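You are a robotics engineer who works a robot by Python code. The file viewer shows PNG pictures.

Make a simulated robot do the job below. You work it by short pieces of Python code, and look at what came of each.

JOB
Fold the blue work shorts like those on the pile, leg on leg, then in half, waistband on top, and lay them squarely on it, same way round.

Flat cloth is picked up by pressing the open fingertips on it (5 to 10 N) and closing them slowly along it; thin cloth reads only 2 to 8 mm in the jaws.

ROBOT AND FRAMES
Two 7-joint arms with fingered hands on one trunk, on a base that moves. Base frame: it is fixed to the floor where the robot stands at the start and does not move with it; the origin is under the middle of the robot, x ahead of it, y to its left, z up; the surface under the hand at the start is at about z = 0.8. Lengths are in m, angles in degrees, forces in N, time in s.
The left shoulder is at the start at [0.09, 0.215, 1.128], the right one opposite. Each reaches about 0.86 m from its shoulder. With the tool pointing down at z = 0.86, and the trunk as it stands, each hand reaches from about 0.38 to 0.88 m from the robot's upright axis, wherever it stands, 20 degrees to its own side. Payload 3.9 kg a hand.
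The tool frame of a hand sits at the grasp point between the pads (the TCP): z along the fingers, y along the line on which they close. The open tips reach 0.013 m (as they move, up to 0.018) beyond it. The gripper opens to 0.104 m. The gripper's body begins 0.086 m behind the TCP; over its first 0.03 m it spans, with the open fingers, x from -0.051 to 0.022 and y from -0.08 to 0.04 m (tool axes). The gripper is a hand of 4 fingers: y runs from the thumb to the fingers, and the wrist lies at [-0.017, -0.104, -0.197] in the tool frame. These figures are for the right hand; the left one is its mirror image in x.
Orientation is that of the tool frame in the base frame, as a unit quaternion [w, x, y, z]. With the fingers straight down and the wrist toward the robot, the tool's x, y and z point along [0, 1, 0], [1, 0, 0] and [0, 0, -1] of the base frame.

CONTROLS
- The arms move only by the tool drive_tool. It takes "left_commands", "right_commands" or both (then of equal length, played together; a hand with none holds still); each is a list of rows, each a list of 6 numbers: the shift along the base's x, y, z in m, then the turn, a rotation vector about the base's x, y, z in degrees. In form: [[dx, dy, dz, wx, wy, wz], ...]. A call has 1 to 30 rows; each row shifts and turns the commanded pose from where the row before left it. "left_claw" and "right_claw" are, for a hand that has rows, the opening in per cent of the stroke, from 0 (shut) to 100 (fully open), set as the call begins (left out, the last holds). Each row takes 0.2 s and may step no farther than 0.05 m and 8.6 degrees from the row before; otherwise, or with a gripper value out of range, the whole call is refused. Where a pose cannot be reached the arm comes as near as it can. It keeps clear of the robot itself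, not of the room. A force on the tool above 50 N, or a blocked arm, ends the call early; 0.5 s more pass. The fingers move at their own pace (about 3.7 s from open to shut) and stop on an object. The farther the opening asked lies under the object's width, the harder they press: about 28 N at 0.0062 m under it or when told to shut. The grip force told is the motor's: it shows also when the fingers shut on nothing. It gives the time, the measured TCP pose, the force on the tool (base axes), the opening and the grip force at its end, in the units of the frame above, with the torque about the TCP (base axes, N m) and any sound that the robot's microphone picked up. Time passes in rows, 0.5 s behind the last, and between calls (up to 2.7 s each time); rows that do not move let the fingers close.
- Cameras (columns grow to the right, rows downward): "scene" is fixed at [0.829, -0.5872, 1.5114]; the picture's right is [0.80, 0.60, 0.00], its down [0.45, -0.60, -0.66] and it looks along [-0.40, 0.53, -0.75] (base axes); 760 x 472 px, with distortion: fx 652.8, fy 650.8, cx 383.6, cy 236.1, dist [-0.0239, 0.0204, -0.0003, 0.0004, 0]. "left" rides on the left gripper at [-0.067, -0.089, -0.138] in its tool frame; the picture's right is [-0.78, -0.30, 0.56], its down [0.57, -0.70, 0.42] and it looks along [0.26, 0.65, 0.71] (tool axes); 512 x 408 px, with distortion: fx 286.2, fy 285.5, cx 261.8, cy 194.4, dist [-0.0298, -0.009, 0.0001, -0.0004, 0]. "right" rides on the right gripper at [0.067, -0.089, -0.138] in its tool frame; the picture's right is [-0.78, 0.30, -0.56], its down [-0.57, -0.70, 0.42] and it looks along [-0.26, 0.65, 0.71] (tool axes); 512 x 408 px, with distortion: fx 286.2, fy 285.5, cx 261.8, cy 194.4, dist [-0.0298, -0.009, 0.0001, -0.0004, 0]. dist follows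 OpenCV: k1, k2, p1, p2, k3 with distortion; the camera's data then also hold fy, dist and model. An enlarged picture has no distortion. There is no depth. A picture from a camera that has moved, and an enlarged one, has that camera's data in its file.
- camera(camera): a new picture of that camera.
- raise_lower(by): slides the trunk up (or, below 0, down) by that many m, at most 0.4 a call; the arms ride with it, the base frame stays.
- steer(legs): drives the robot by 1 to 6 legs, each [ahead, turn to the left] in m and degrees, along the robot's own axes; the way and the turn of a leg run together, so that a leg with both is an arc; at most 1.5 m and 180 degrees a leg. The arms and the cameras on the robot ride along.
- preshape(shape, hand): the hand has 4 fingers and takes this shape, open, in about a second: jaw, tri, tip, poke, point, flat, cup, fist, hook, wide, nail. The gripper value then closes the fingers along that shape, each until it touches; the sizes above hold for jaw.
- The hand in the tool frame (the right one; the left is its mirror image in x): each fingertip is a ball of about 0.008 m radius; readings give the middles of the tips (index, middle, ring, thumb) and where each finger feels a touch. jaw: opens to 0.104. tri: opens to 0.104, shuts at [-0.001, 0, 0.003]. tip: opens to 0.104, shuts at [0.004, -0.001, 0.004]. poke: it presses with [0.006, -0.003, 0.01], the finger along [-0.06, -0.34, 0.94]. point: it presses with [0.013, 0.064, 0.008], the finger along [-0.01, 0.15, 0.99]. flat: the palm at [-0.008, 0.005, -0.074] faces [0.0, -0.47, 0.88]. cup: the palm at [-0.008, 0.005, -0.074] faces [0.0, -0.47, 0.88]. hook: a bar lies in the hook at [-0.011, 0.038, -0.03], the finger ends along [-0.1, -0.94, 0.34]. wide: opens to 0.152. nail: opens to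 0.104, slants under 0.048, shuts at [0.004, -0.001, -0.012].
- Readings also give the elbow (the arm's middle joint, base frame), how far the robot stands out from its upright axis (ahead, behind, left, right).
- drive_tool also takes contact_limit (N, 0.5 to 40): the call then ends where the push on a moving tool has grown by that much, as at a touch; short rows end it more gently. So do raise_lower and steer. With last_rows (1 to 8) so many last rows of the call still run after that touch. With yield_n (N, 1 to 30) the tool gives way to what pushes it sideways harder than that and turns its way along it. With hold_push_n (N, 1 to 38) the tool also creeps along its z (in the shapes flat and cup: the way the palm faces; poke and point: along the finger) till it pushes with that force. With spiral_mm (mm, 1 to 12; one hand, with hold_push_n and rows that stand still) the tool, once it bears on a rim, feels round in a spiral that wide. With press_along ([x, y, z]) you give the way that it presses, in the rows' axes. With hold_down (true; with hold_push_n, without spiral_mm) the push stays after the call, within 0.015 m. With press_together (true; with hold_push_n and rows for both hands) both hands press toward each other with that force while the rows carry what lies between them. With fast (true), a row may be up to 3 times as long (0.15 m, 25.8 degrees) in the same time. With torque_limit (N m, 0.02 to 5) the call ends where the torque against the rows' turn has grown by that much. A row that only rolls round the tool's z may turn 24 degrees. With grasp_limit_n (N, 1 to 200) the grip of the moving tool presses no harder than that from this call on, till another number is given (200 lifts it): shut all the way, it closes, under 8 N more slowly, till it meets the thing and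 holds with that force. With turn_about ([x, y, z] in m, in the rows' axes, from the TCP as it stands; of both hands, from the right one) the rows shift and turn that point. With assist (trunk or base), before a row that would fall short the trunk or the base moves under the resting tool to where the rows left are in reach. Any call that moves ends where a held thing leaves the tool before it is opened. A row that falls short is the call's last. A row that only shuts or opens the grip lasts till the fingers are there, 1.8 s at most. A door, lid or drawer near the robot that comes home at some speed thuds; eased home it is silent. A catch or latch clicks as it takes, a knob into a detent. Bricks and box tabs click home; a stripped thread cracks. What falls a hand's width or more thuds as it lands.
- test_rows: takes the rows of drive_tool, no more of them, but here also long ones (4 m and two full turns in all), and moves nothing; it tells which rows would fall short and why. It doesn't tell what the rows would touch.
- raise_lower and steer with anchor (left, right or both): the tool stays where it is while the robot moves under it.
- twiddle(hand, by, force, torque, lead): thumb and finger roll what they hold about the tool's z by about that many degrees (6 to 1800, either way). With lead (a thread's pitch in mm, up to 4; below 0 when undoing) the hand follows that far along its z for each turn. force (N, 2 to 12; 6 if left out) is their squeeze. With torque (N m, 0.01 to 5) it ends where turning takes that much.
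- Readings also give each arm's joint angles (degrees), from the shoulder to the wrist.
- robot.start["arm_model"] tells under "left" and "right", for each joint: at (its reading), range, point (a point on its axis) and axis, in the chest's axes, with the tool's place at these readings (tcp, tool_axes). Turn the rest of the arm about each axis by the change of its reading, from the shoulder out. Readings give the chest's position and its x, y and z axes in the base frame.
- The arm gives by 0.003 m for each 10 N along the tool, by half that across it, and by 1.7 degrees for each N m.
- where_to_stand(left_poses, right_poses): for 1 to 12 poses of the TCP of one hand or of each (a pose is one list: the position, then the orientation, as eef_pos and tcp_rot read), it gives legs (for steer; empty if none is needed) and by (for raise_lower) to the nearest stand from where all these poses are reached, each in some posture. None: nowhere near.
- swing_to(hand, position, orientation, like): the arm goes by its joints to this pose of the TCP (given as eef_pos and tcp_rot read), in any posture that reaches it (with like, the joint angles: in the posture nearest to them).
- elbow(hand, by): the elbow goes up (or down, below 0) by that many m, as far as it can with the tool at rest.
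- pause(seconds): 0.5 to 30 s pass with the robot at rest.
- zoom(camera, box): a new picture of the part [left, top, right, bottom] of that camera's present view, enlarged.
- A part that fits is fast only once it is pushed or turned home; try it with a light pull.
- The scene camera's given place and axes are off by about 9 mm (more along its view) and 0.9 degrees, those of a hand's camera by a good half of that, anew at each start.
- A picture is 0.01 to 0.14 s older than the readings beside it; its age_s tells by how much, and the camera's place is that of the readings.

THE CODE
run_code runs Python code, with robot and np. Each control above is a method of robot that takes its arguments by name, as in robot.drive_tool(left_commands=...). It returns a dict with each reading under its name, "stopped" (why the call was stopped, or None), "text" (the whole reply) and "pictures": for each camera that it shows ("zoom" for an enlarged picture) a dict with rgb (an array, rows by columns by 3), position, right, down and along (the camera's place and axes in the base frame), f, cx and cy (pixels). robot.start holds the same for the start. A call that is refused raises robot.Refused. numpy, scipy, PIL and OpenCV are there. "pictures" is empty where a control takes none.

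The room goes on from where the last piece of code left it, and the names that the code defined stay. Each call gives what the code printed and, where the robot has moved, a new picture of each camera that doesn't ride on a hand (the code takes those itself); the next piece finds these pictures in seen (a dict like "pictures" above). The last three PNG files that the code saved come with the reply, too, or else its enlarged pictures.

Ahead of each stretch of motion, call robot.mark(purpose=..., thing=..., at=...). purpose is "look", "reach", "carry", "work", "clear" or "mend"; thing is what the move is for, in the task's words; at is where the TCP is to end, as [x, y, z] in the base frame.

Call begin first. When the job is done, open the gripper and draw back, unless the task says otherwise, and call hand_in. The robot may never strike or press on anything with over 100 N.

Request:
begin()

```text
The code runs in /workdir/runs/start0.
time: 0.0
left_eef_pos: [0.6057, -0.0416, 1.1209]
left_tcp_rot: [-0.003, 0.705, 0.709, -0.002]
left_ft_force: [0.0, 0.0, 0.0]
left_moment: [0.0, 0.0, 0.0]
left_width: 0.1037
left_grasp_force: 0.1
left_shape: jaw
left_fingertips: [[-0.0117, 0.0591, 0.0033], [0.0111, 0.0595, 0.0041], [0.0353, 0.0602, 0.0003], [0.0009, -0.0599, 0.0012]]
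left_joint angles: [105.5, 39.8, -66.1, 72.6, -104.5, 87.8, -124.9]
left_elbow: [0.3539, 0.2721, 1.235]
right_eef_pos: [0.383, -0.4594, 1.1108]
right_tcp_rot: [0.002, 0.707, 0.707, -0.001]
right_ft_force: [0.0, 0.0, 0.0]
right_moment: [0.0, 0.0, 0.0]
right_width: 0.1037
right_grasp_force: 0.2
right_shape: jaw
right_fingertips: [[0.0122, 0.0597, 0.0034], [-0.0113, 0.06, 0.0035], [-0.0354, 0.0582, 0.0004], [-0.0001, -0.0597, 0.0013]]
right_joint angles: [-20.5, 75.1, 63.6, 127.1, 91.1, -98.0, 20.3]
right_elbow: [0.029, -0.508, 1.0589]
trunk travel left (down, up): [-0.556, 0.384]
robot x, y, heading: [-0.0015, -0.0012, 0.0]
stands out: [0.68, 0.24, 0.34, 0.57]
chest position: [0.0001, -0.0002, 1.103]
chest axes: [[1.0, 0.0, -0.0002], [0.0, 1.0, 0.0002], [0.0002, -0.0002, 1.0]]
at 0 s; pictures: scene
```

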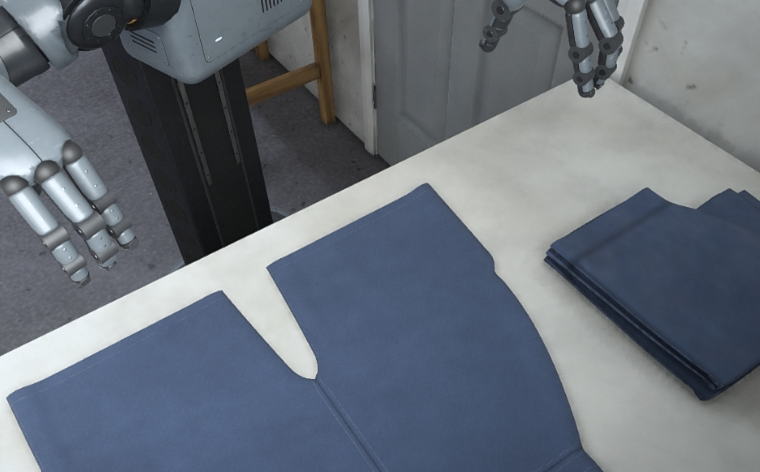

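```python
from PIL import Image
import json
print(robot.start.keys())
P={}
for c in ['scene','left','right']:
    r=robot.camera(camera=c)
    p=r['pictures'][c]; P[c]=p
    print(c,{k:(v if k!='rgb' else v.shape) for k,v in p.items()})
    im=Image.fromarray(p['rgb']); im=im.resize((im.width*2,im.height*2),Image.LANCZOS); im.save(f'{c}0.png')
print(robot.start['arm_model'])
```

```text
dict_keys(['stopped', 'text', 'time', 'left_eef_pos', 'left_tcp_rot', 'left_ft_force', 'left_moment', 'left_width', 'left_grasp_force', 'left_shape', 'left_fingertips', 'left_joint angles', 'left_elbow', 'right_eef_pos', 'right_tcp_rot', 'right_ft_force', 'right_moment', 'right_width', 'right_grasp_force', 'right_shape', 'right_fingertips', 'right_joint angles', 'right_elbow', 'trunk travel left (down, up)', 'robot x, y, heading', 'stands out', 'chest position', 'chest axes', 'pictures', 'arm_model'])
scene {'position': array([ 0.829 , -0.5872,  1.5114]), 'right': array([0.8005, 0.5994, 0.    ]), 'down': array([ 0.4489, -0.5995, -0.6626]), 'along': array([-0.3971,  0.5304, -0.749 ]), 'f': 652.8, 'cx': 383.6, 'cy': 236.1, 'fy': 650.8, 'dist': array([-0.0239,  0.0204, -0.0003,  0.0004,  0.    ]), 'model': 'radial', 'age_s': 0.11, 'rgb': (472, 760, 3)}
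left {'position': array([ 0.5166, -0.1086,  1.2586]), 'right': array([-0.2948, -0.7765, -0.557 ]), 'down': array([-0.7069,  0.5694, -0.4198]), 'along': array([ 0.6431,  0.2699, -0.7166]), 'f': 286.2, 'cx': 261.8, 'cy': 194.4, 'fy': 285.5, 'dist': array([-0.0298, -0.009 ,  0.0001, -0.0004,  0.    ]), 'model': 'radial', 'age_s': 0.118, 'rgb': (408, 512, 3)}
right {'position': array([ 0.2938, -0.3914,  1.2472]), 'right': array([ 0.2952, -0.7737,  0.5604]), 'down': array([-0.6993, -0.5747, -0.4251]), 'along': array([ 0.651 , -0.2664, -0.7108]), 'f': 286.2, 'cx': 261.8, 'cy': 194.4, 'fy': 285.5, 'dist': array([-0.0298, -0.009 ,  0.0001, -0.0004,  0.    ]), 'model': 'radial', 'age_s': 0.099, 'rgb': (408, 512, 3)}
{'left': {'at': [105.55, 39.78, -66.1, 72.59, -104.54, 87.78, -124.87], 'range': [[-66.0, 170.0], [-23.0, 147.0], [-147.0, 147.0], [2.0, 144.0], [-164.0, 164.0], [-115.0, 115.0], [-172.0, 172.0]], 'point': [[0.0698, 0.1537, 0.0001], [0.0896, 0.2155, 0.0249], [0.1668, 0.241, 0.0553], [0.3536, 0.2722, 0.1325], [0.4298, 0.1998, 0.1742], [0.5019, -0.0251, 0.2155], [0.5348, -0.0249, 0.1713]], 'axis': [[0.0001, -0.9554, -0.2954], [-0.2682, -0.2846, 0.9204], [-0.8894, -0.2939, -0.35], [0.3951, -0.1094, -0.9121], [-0.4854, 0.8181, -0.3084], [0.6557, 0.574, 0.4905], [-0.5967, -0.004, 0.8025]], 'slides': [False, False, False, False, False, False, False], 'tcp': [0.6052, -0.0411, 0.0182], 'tool_axes': [[-0.0046, 1.0, 0.0016], [1.0, 0.0046, -0.0064], [-0.0064, 0.0016, -1.0]]}, 'right': {'at': [-20.53, 75.13, 63.56, 127.12, 91.06, -97.96, 20.3], 'range': [[-66.0, 170.0], [-23.0, 147.0], [-147.0, 147.0], [2.0, 144.0], [-164.0, 164.0], [-115.0, 115.0], [-172.0, 172.0]], 'point': [[0.0698, -0.1534, 0.0001], [0.0626, -0.2225, 0.0014], [0.0465, -0.3055, -0.0181], [0.0291, -0.5077, -0.0435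], [0.1086, -0.4979, 0.0362], [0.2779, -0.4754, 0.2046], [0.3111, -0.4756, 0.1607]], 'axis': [[-0.0001, -0.9553, 0.2957], [-0.9365, 0.1037, 0.3349], [-0.1862, -0.9566, -0.2244], [-0.7063, -0.0284, 0.7073], [0.6569, 0.346, 0.6699], [0.2768, -0.9371, 0.2126], [0.6037, -0.0025, -0.7972]], 'slides': [False, False, False, False, False, False, False], 'tcp': [0.3828, -0.4593, 0.0082], 'tool_axes': [[-0.0003, 1.0, -0.0034], [1.0, 0.0003, 0.0023], [0.0023, -0.0034, -1.0]]}}
at 0 s; pictures: scene0.png, left0.png, right0.png
```

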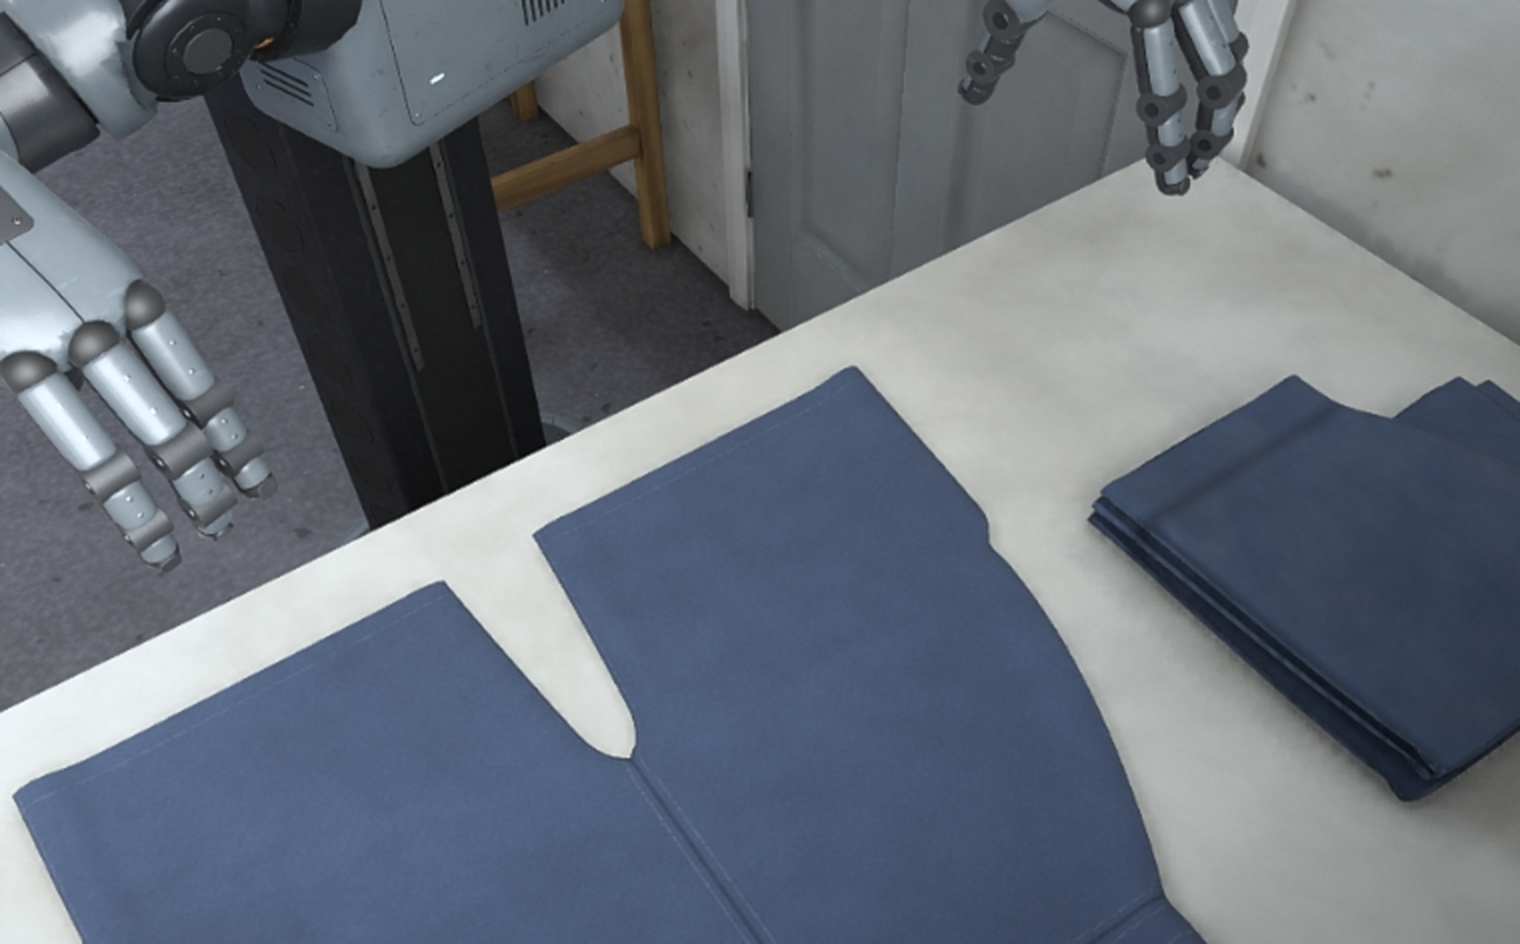

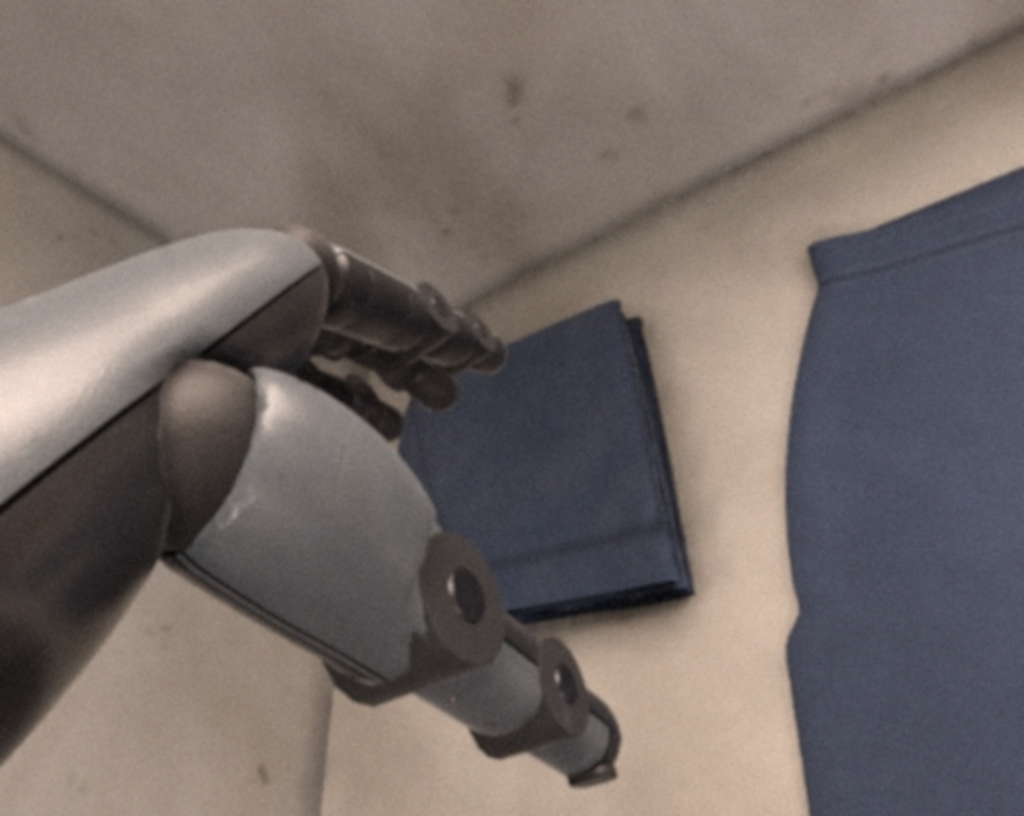

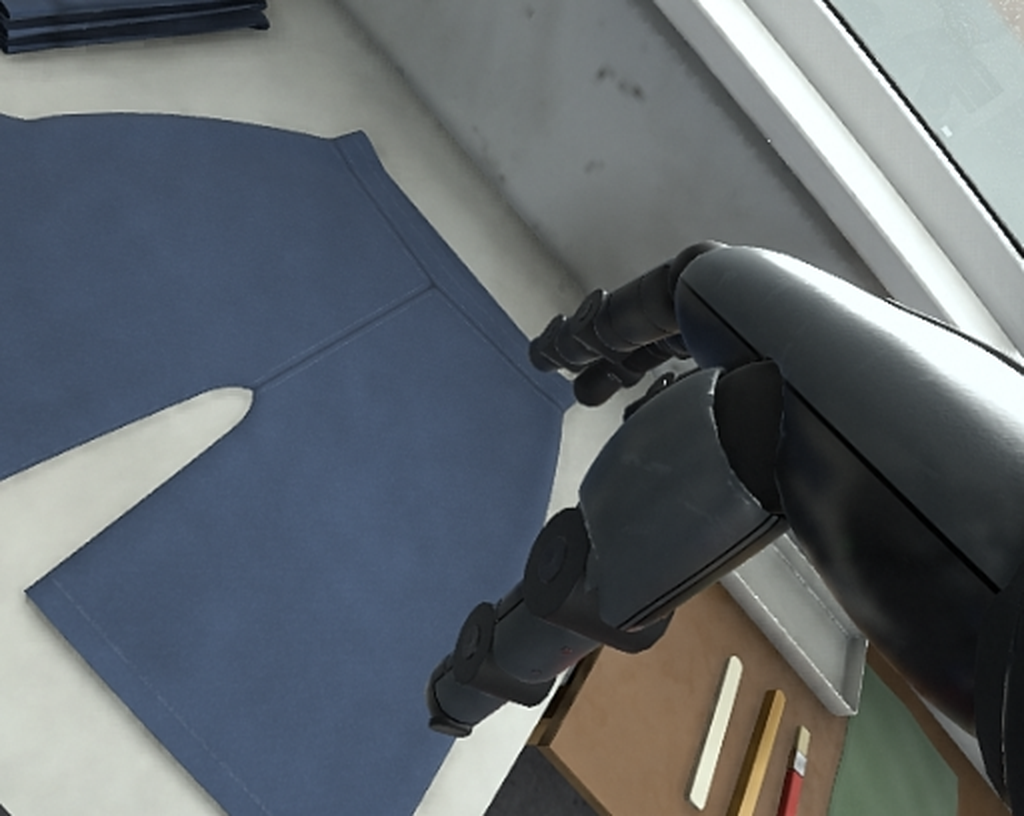

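```python
import cv2
from scipy.spatial.transform import Rotation as Rot
def proj(p,X):
    X=np.asarray(X,float); d=X-p['position']
    z=d@p['along']; x=(d@p['right'])/z; y=(d@p['down'])/z
    k=p.get('dist',None)
    if k is not None:
        r2=x*x+y*y; s=1+k[0]*r2+k[1]*r2*r2+k[4]*r2**3
        x,y=x*s+2*k[2]*x*y+k[3]*(r2+2*x*x), y*s+k[2]*(r2+2*y*y)+2*k[3]*x*y
        bad=(r2>2.2)
    else: bad=np.zeros_like(z,bool)
    u=p['f']*x+p['cx']; v=p.get('fy',p['f'])*y+p['cy']
    u=np.where((z<=0)|bad,-1e4,u)
    return np.stack([u,v],-1)
def ray(p,u,v):
    K=np.array([[p['f'],0,p['cx']],[0,p.get('fy',p['f']),p['cy']],[0,0,1]])
    k=p.get('dist',None)
    xy=cv2.undistortPoints(np.array([[[u,v]]],float),K,None if k is None else np.array(k))[0,0]
    d=xy[0]*p['right']+xy[1]*p['down']+p['along']; return d/np.linalg.norm(d)
def hit(p,u,v,z=0.8):
    d=ray(p,u,v); return p['position']+d*(z-p['position'][2])/d[2]
def tri(obs):
    A=np.zeros((3,3));b=np.zeros(3)
    for p,u,v in obs:
        d=ray(p,u,v); M=np.eye(3)-np.outer(d,d); A+=M;b+=M@p['position']
    X=np.linalg.solve(A,b)
    return X,[np.linalg.norm(np.cross(X-p['position'],ray(p,u,v))) for p,u,v in obs]
def top(p,z=0.8,xr=(0.2,1.1),yr=(-0.8,0.5),s=1000,grid=True,gain=1.0):
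    # picture: up=+x, left=+y
    H=int(round((xr[1]-xr[0])*s));W=int(round((yr[1]-yr[0])*s))
    xs=xr[1]-np.arange(H)/s; ys=yr[1]-np.arange(W)/s
    X=np.stack([np.repeat(xs[:,None],W,1),np.repeat(ys[None],H,0),np.full((H,W),z)],-1)
    uv=proj(p,X).astype(np.float32)
    im=cv2.remap(p['rgb'],uv[...,0],uv[...,1],cv2.INTER_CUBIC)
    im=np.clip(im.astype(float)*gain,0,255).astype(np.uint8)
    if grid:
        ov=im.copy()
        for x in np.arange(np.ceil(xr[0]*10)/10,xr[1]+1e-6,0.1):
            r=int(round((xr[1]-x)*s)); cv2.line(ov,(0,r),(W,r),(255,255,0),1); cv2.putText(im,f'{x:.1f}',(2,r-2),0,0.5,(255,0,0),1);cv2.putText(ov,f'{x:.1f}',(2,r-2),0,0.5,(255,0,0),1)
        for y in np.arange(np.ceil(yr[0]*10)/10,yr[1]+1e-6,0.1):
            c=int(round((yr[1]-y)*s)); cv2.line(ov,(c,0),(c,H),(255,255,0),1); cv2.putText(im,f'{y:.1f}',(c+2,14),0,0.5,(255,0,0),1);cv2.putText(ov,f'{y:.1f}',(c+2,14),0,0.5,(255,0,0),1)
        im=cv2.addWeighted(im,0.7,ov,0.3,0)
    return im
def save(im,n): Image.fromarray(im).save(n)
for c in P: save(top(P[c],gain=1.2),f'top_{c}.png')
```

```text
at 0 s; pictures: top_scene.png, top_left.png, top_right.png
```

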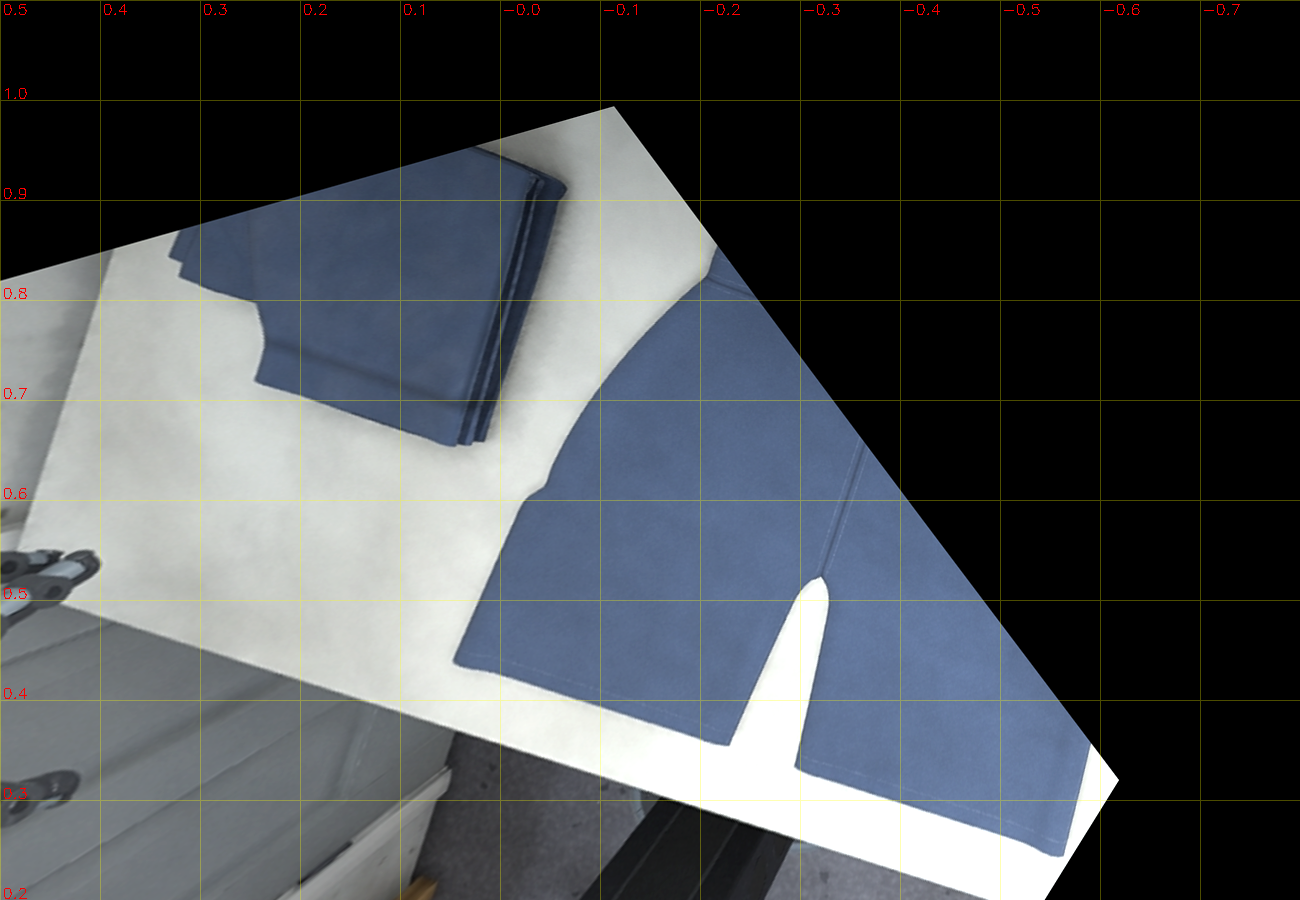

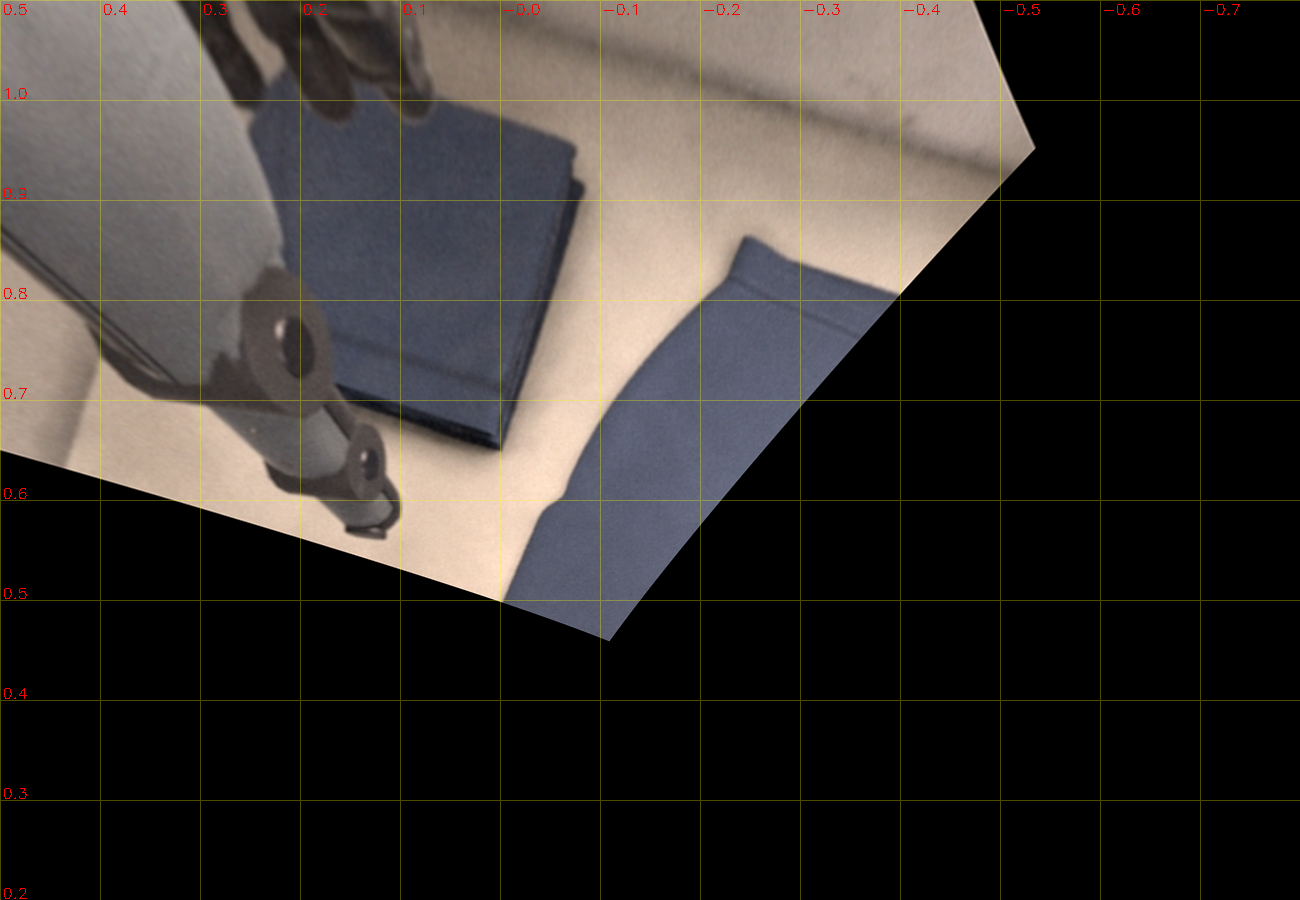

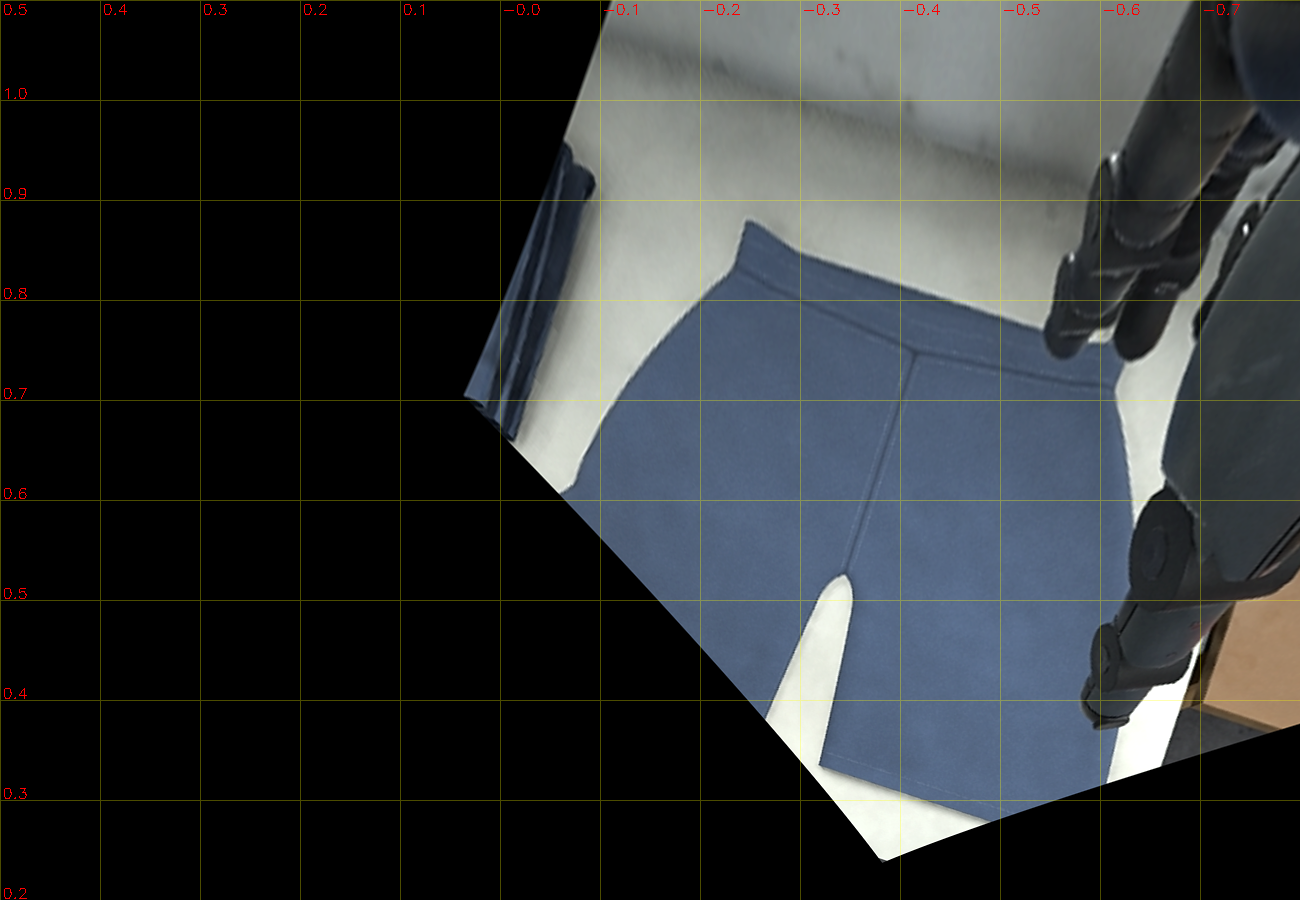

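```python
Z={}
for n,(c,b) in {'a':('scene',[530,170,760,420]),'b':('left',[170,130,370,330]),'c':('right',[0,0,160,100])}.items():
    p=robot.zoom(camera=c,box=b)['pictures']['zoom']; Z[n]=p
    print(p['rgb'].shape,p['f'],p['cx'],p['cy'])
    save(np.clip((p['rgb']/255.)**0.7*255*1.1,0,255).astype(np.uint8),f'z{n}.png')
```

```text
(473, 760, 3) 1222.9 32.6 124.6
(410, 512, 3) 578.5 238.9 131.3
(410, 512, 3) 829.4 809.1 644.4
at 0 s; pictures: za.png, zb.png, zc.png
```

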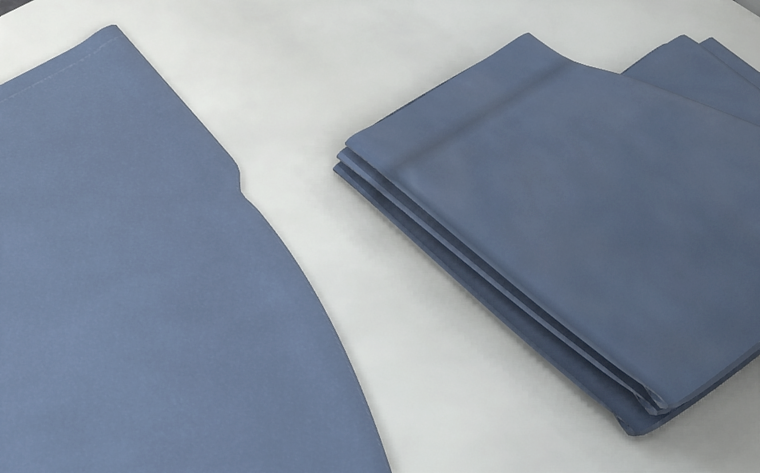

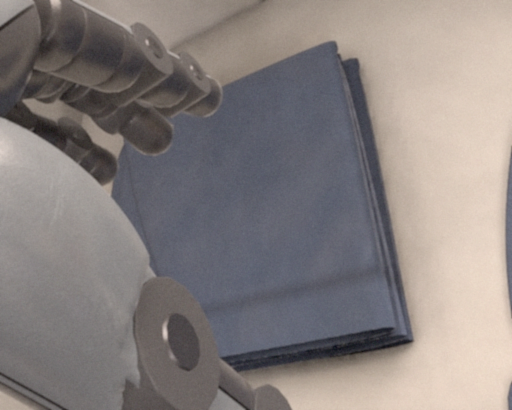

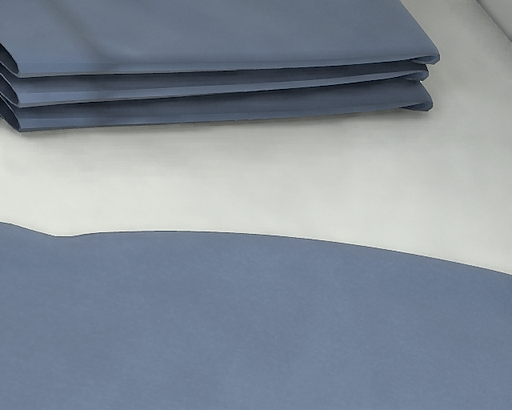

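```python
for n,(c,b) in {'d':('scene',[640,170,760,250]),'e':('scene',[640,330,760,410]),'f':('scene',[530,215,650,295])}.items():
    p=robot.zoom(camera=c,box=b)['pictures']['zoom']; Z[n]=p
    im=np.clip((p['rgb']/255.)**0.7*255*1.2,0,255).astype(np.uint8)
    save(cv2.resize(im,None,fx=1.6,fy=1.6,interpolation=cv2.INTER_CUBIC),f'z{n}.png')
```

```text
at 0 s; pictures: zd.png, ze.png, zf.png
```

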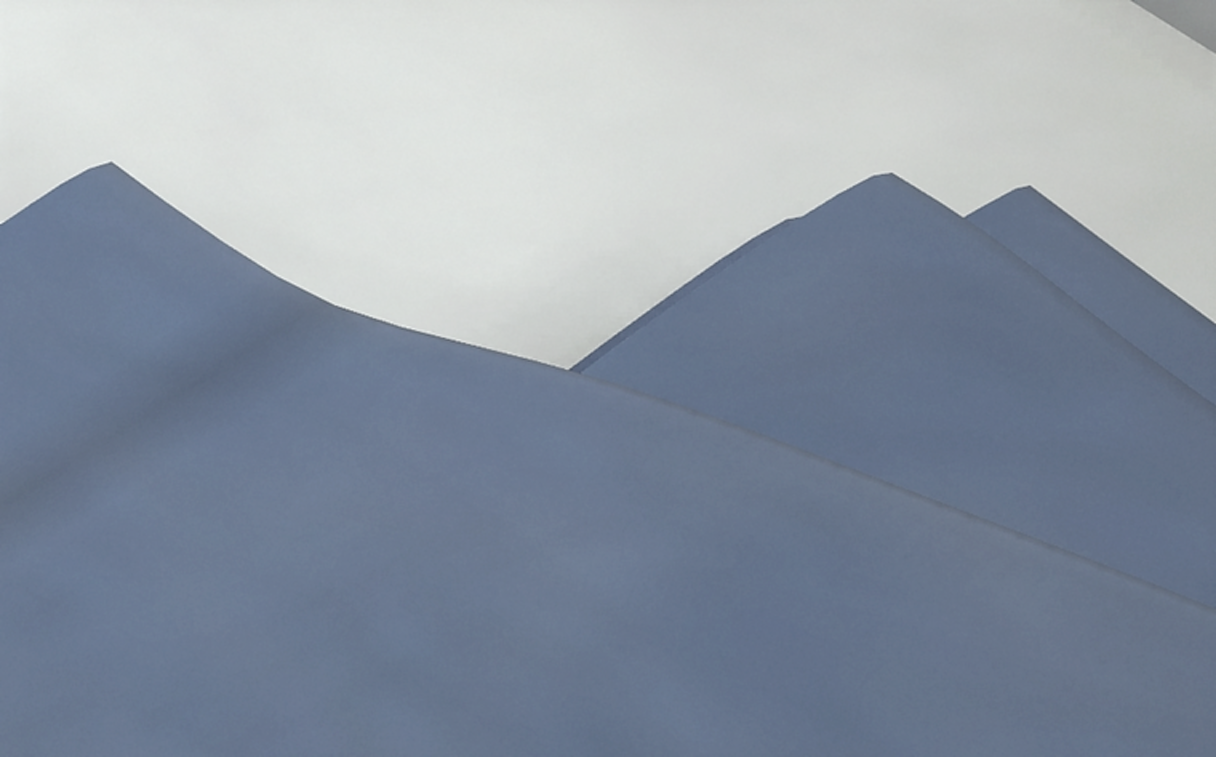

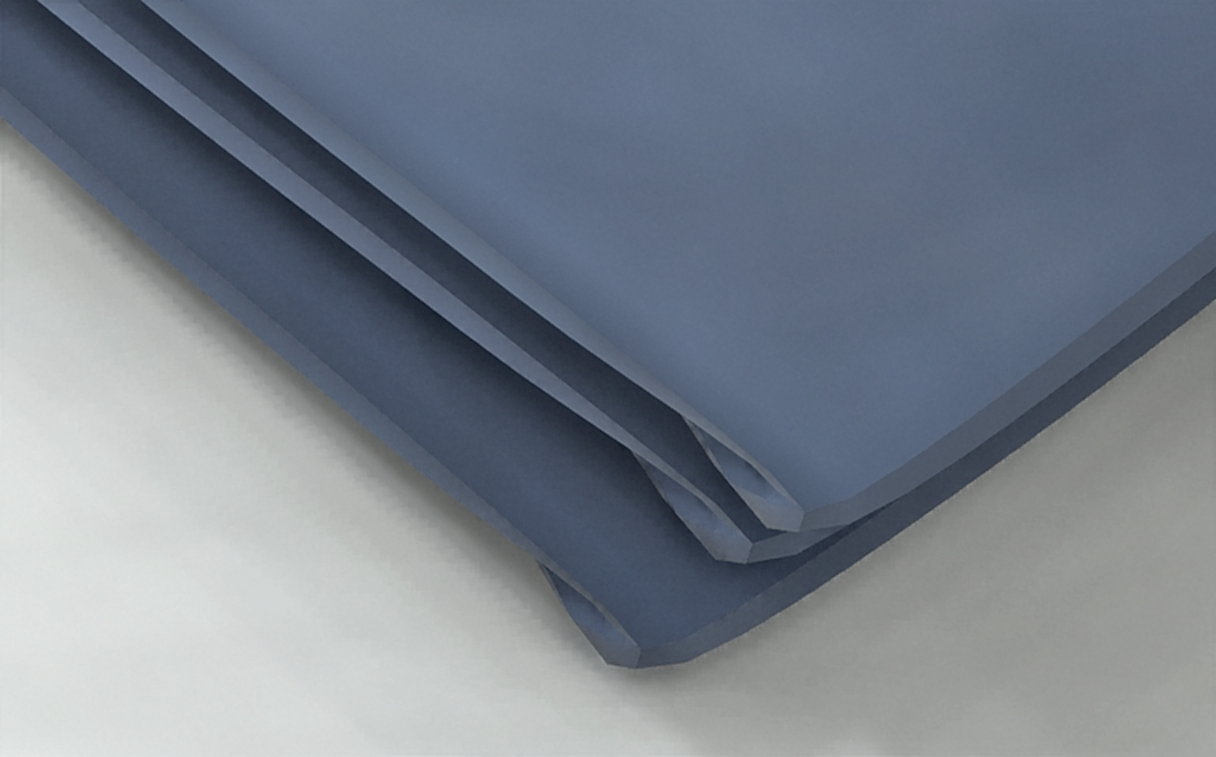

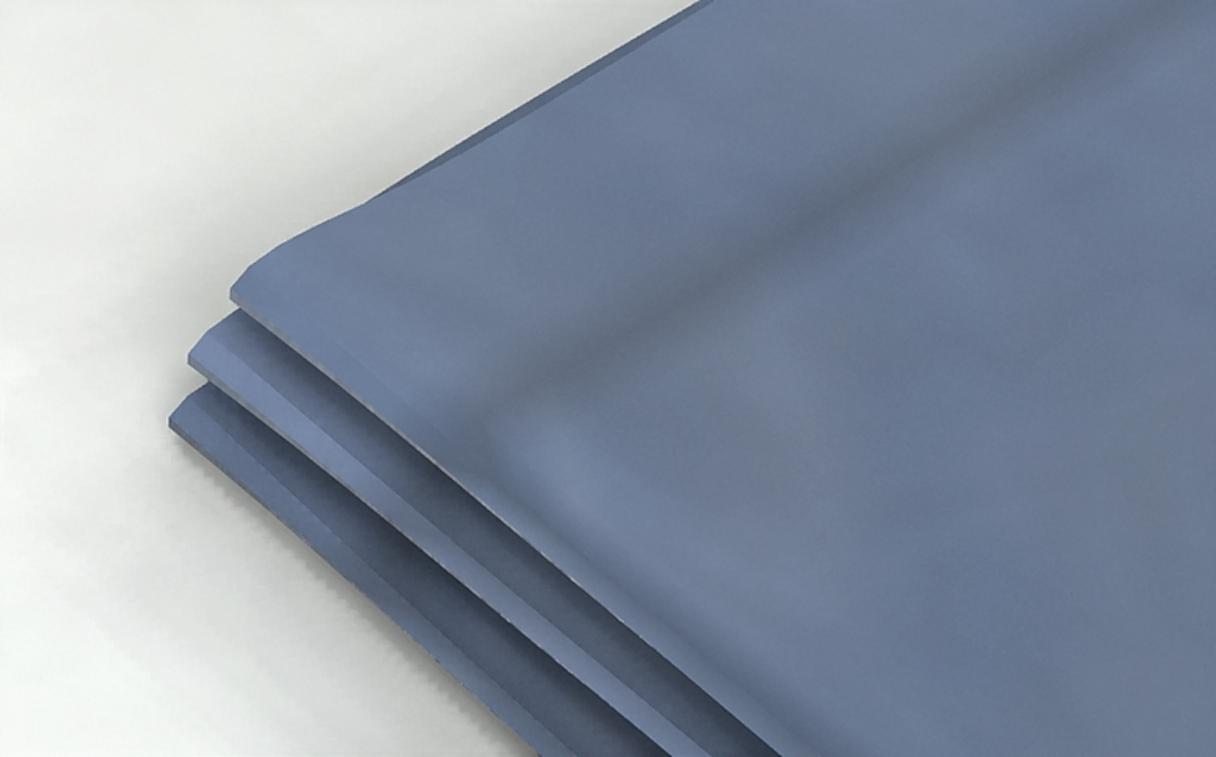

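```python
def Rq(q): return Rot.from_quat([q[1],q[2],q[3],q[0]])
def qR(R):
    q=R.as_quat(); return [float(q[3]),float(q[0]),float(q[1]),float(q[2])]
def tips(st,h): return np.array(st[h+'_eef_pos'])+Rq(st[h+'_tcp_rot']).apply(np.array(st[h+'_fingertips']))
S0=robot.start
for n,(c,b,h) in {'g':('scene',[50,220,160,300],'right'),'h':('scene',[470,20,630,110],'left')}.items():
    p=robot.zoom(camera=c,box=b)['pictures']['zoom']; Z[n]=p
    im=np.clip((p['rgb']/255.)**0.7*255*1.1,0,255).astype(np.uint8)
    im=cv2.resize(im,None,fx=2,fy=2,interpolation=cv2.INTER_CUBIC)
    for t in tips(S0,h):
        uv=proj(p,t)*2+0.5; rad=0.008*p['f']*2/((t-p['position'])@p['along'])
        print(n,uv,rad)
        cv2.circle(im,tuple(int(a) for a in uv),int(rad),(255,0,0),1)
    save(im,f'z{n}.png')
```

```text
g [789.60226071 338.66573344] 115.41523056071728
g [505.96886209 552.47390686] 118.22099614331765
g [162.99209774 737.87555677] 121.61730950961237
g [-367.98027408 -310.13095372] 107.43015103309459
h [992.03583534 827.32194988] 76.61898580638639
h [1087.81158341  729.15418167] 75.15218500573282
h [1198.6295863   593.83882605] 74.05422439586081
h [ 76.49880193 366.49425775] 70.9561042746949
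at 0 s; pictures: zg.png, zh.png
```

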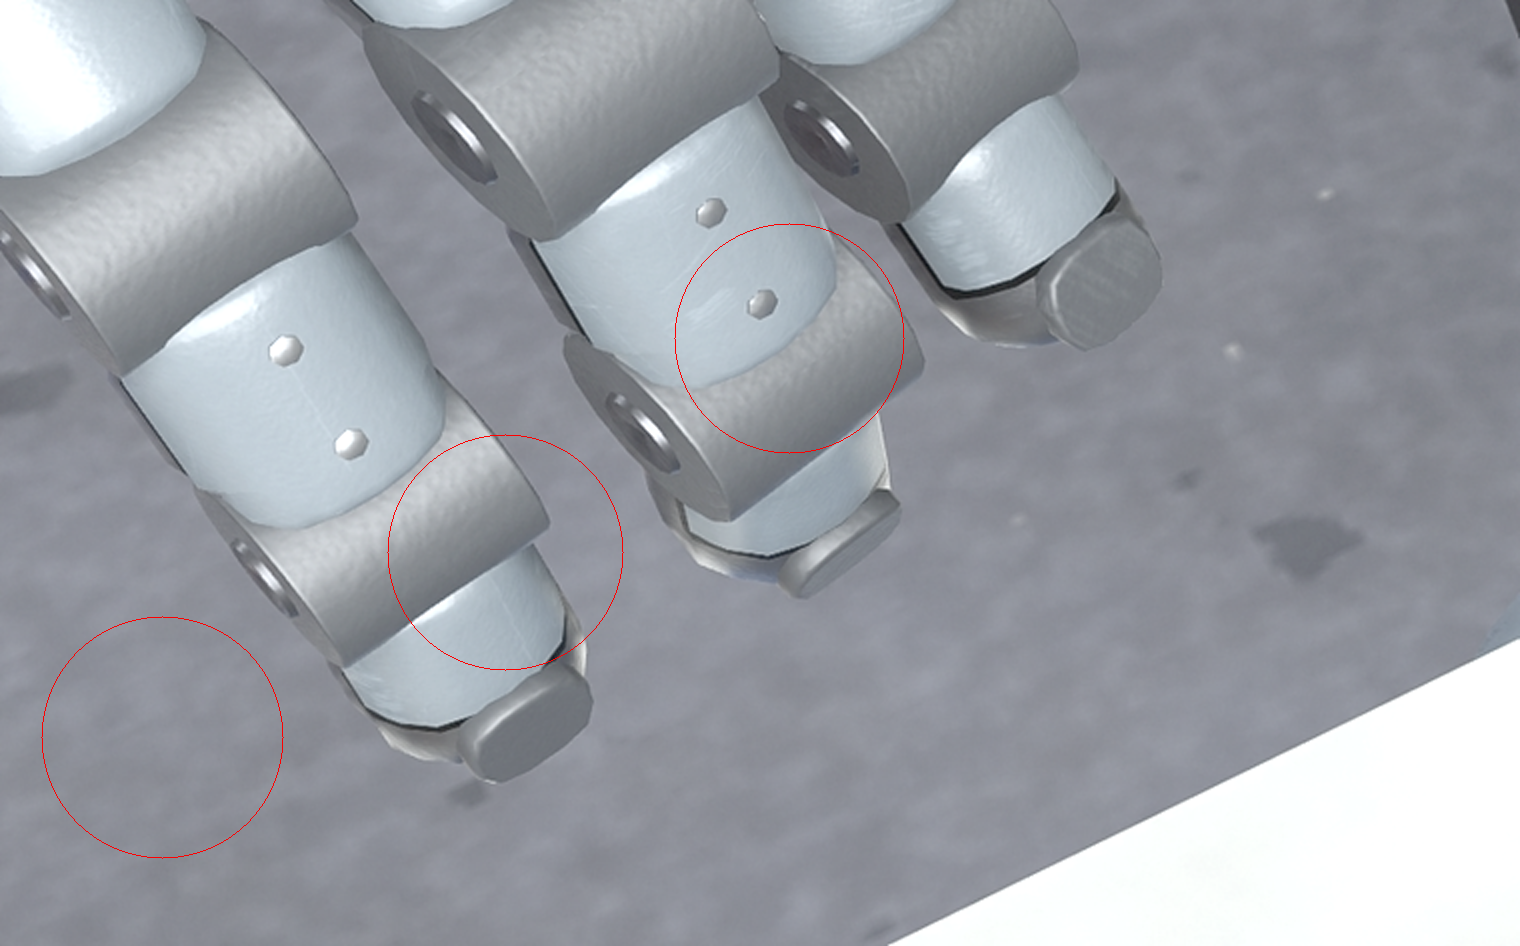

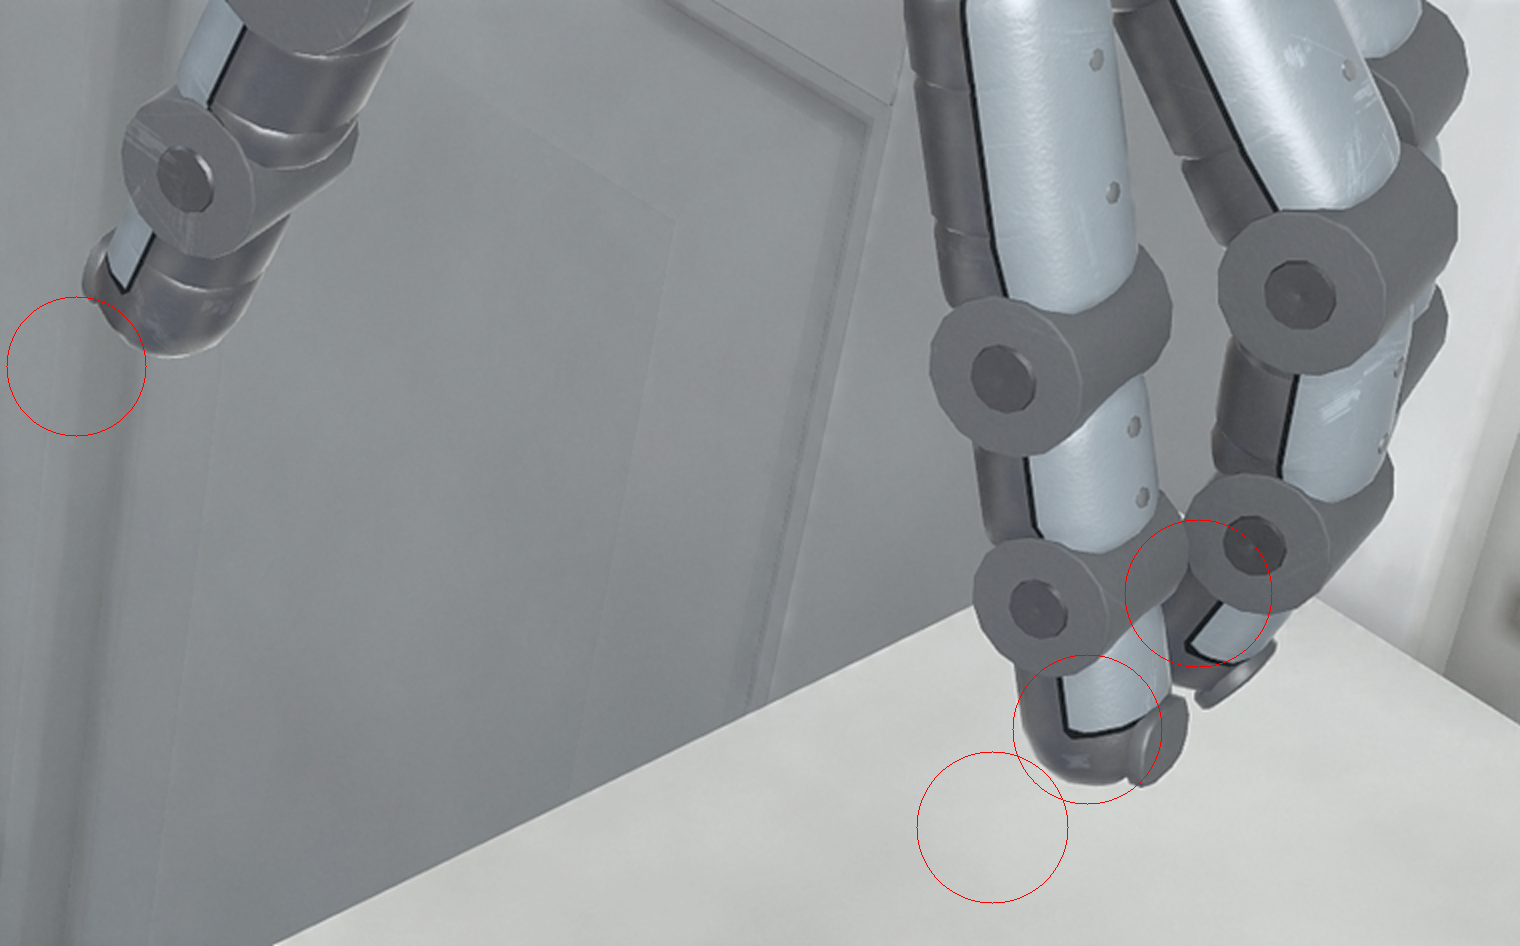

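```python
for n,(c,b,h) in {'i':('left',[150,140,350,400],'left'),'j':('right',[180,140,380,400],'right')}.items():
    p=robot.zoom(camera=c,box=b)['pictures']['zoom']; Z[n]=p
    im=np.clip((p['rgb']/255.)**0.6*255*1.1,0,255).astype(np.uint8)
    im=cv2.resize(im,None,fx=2.5,fy=2.5,interpolation=cv2.INTER_CUBIC)
    for t in tips(S0,h):
        uv=proj(p,t)*2.5+0.75; rad=0.008*p['f']*2.5/((t-p['position'])@p['along'])
        print(n,uv,rad)
        cv2.circle(im,tuple(int(a) for a in uv),int(rad),(255,0,0),1)
    save(im,f'z{n}.png')
```

```text
i [644.74701263 140.330294  ] 41.596133742617184
i [558.67372625 208.64704003] 40.287408994171955
i [456.81808426 266.78860405] 39.533872088238134
i [816.78780257 825.54550811] 64.63694157700343
j [613.39918558 145.44467024] 41.65708585134578
j [704.35347873 214.57537048] 40.42126088708766
j [801.68869713 283.04134224] 39.87743060489432
j [438.99372232 837.71018338] 65.01783216361177
at 0 s; pictures: zi.png, zj.png
```

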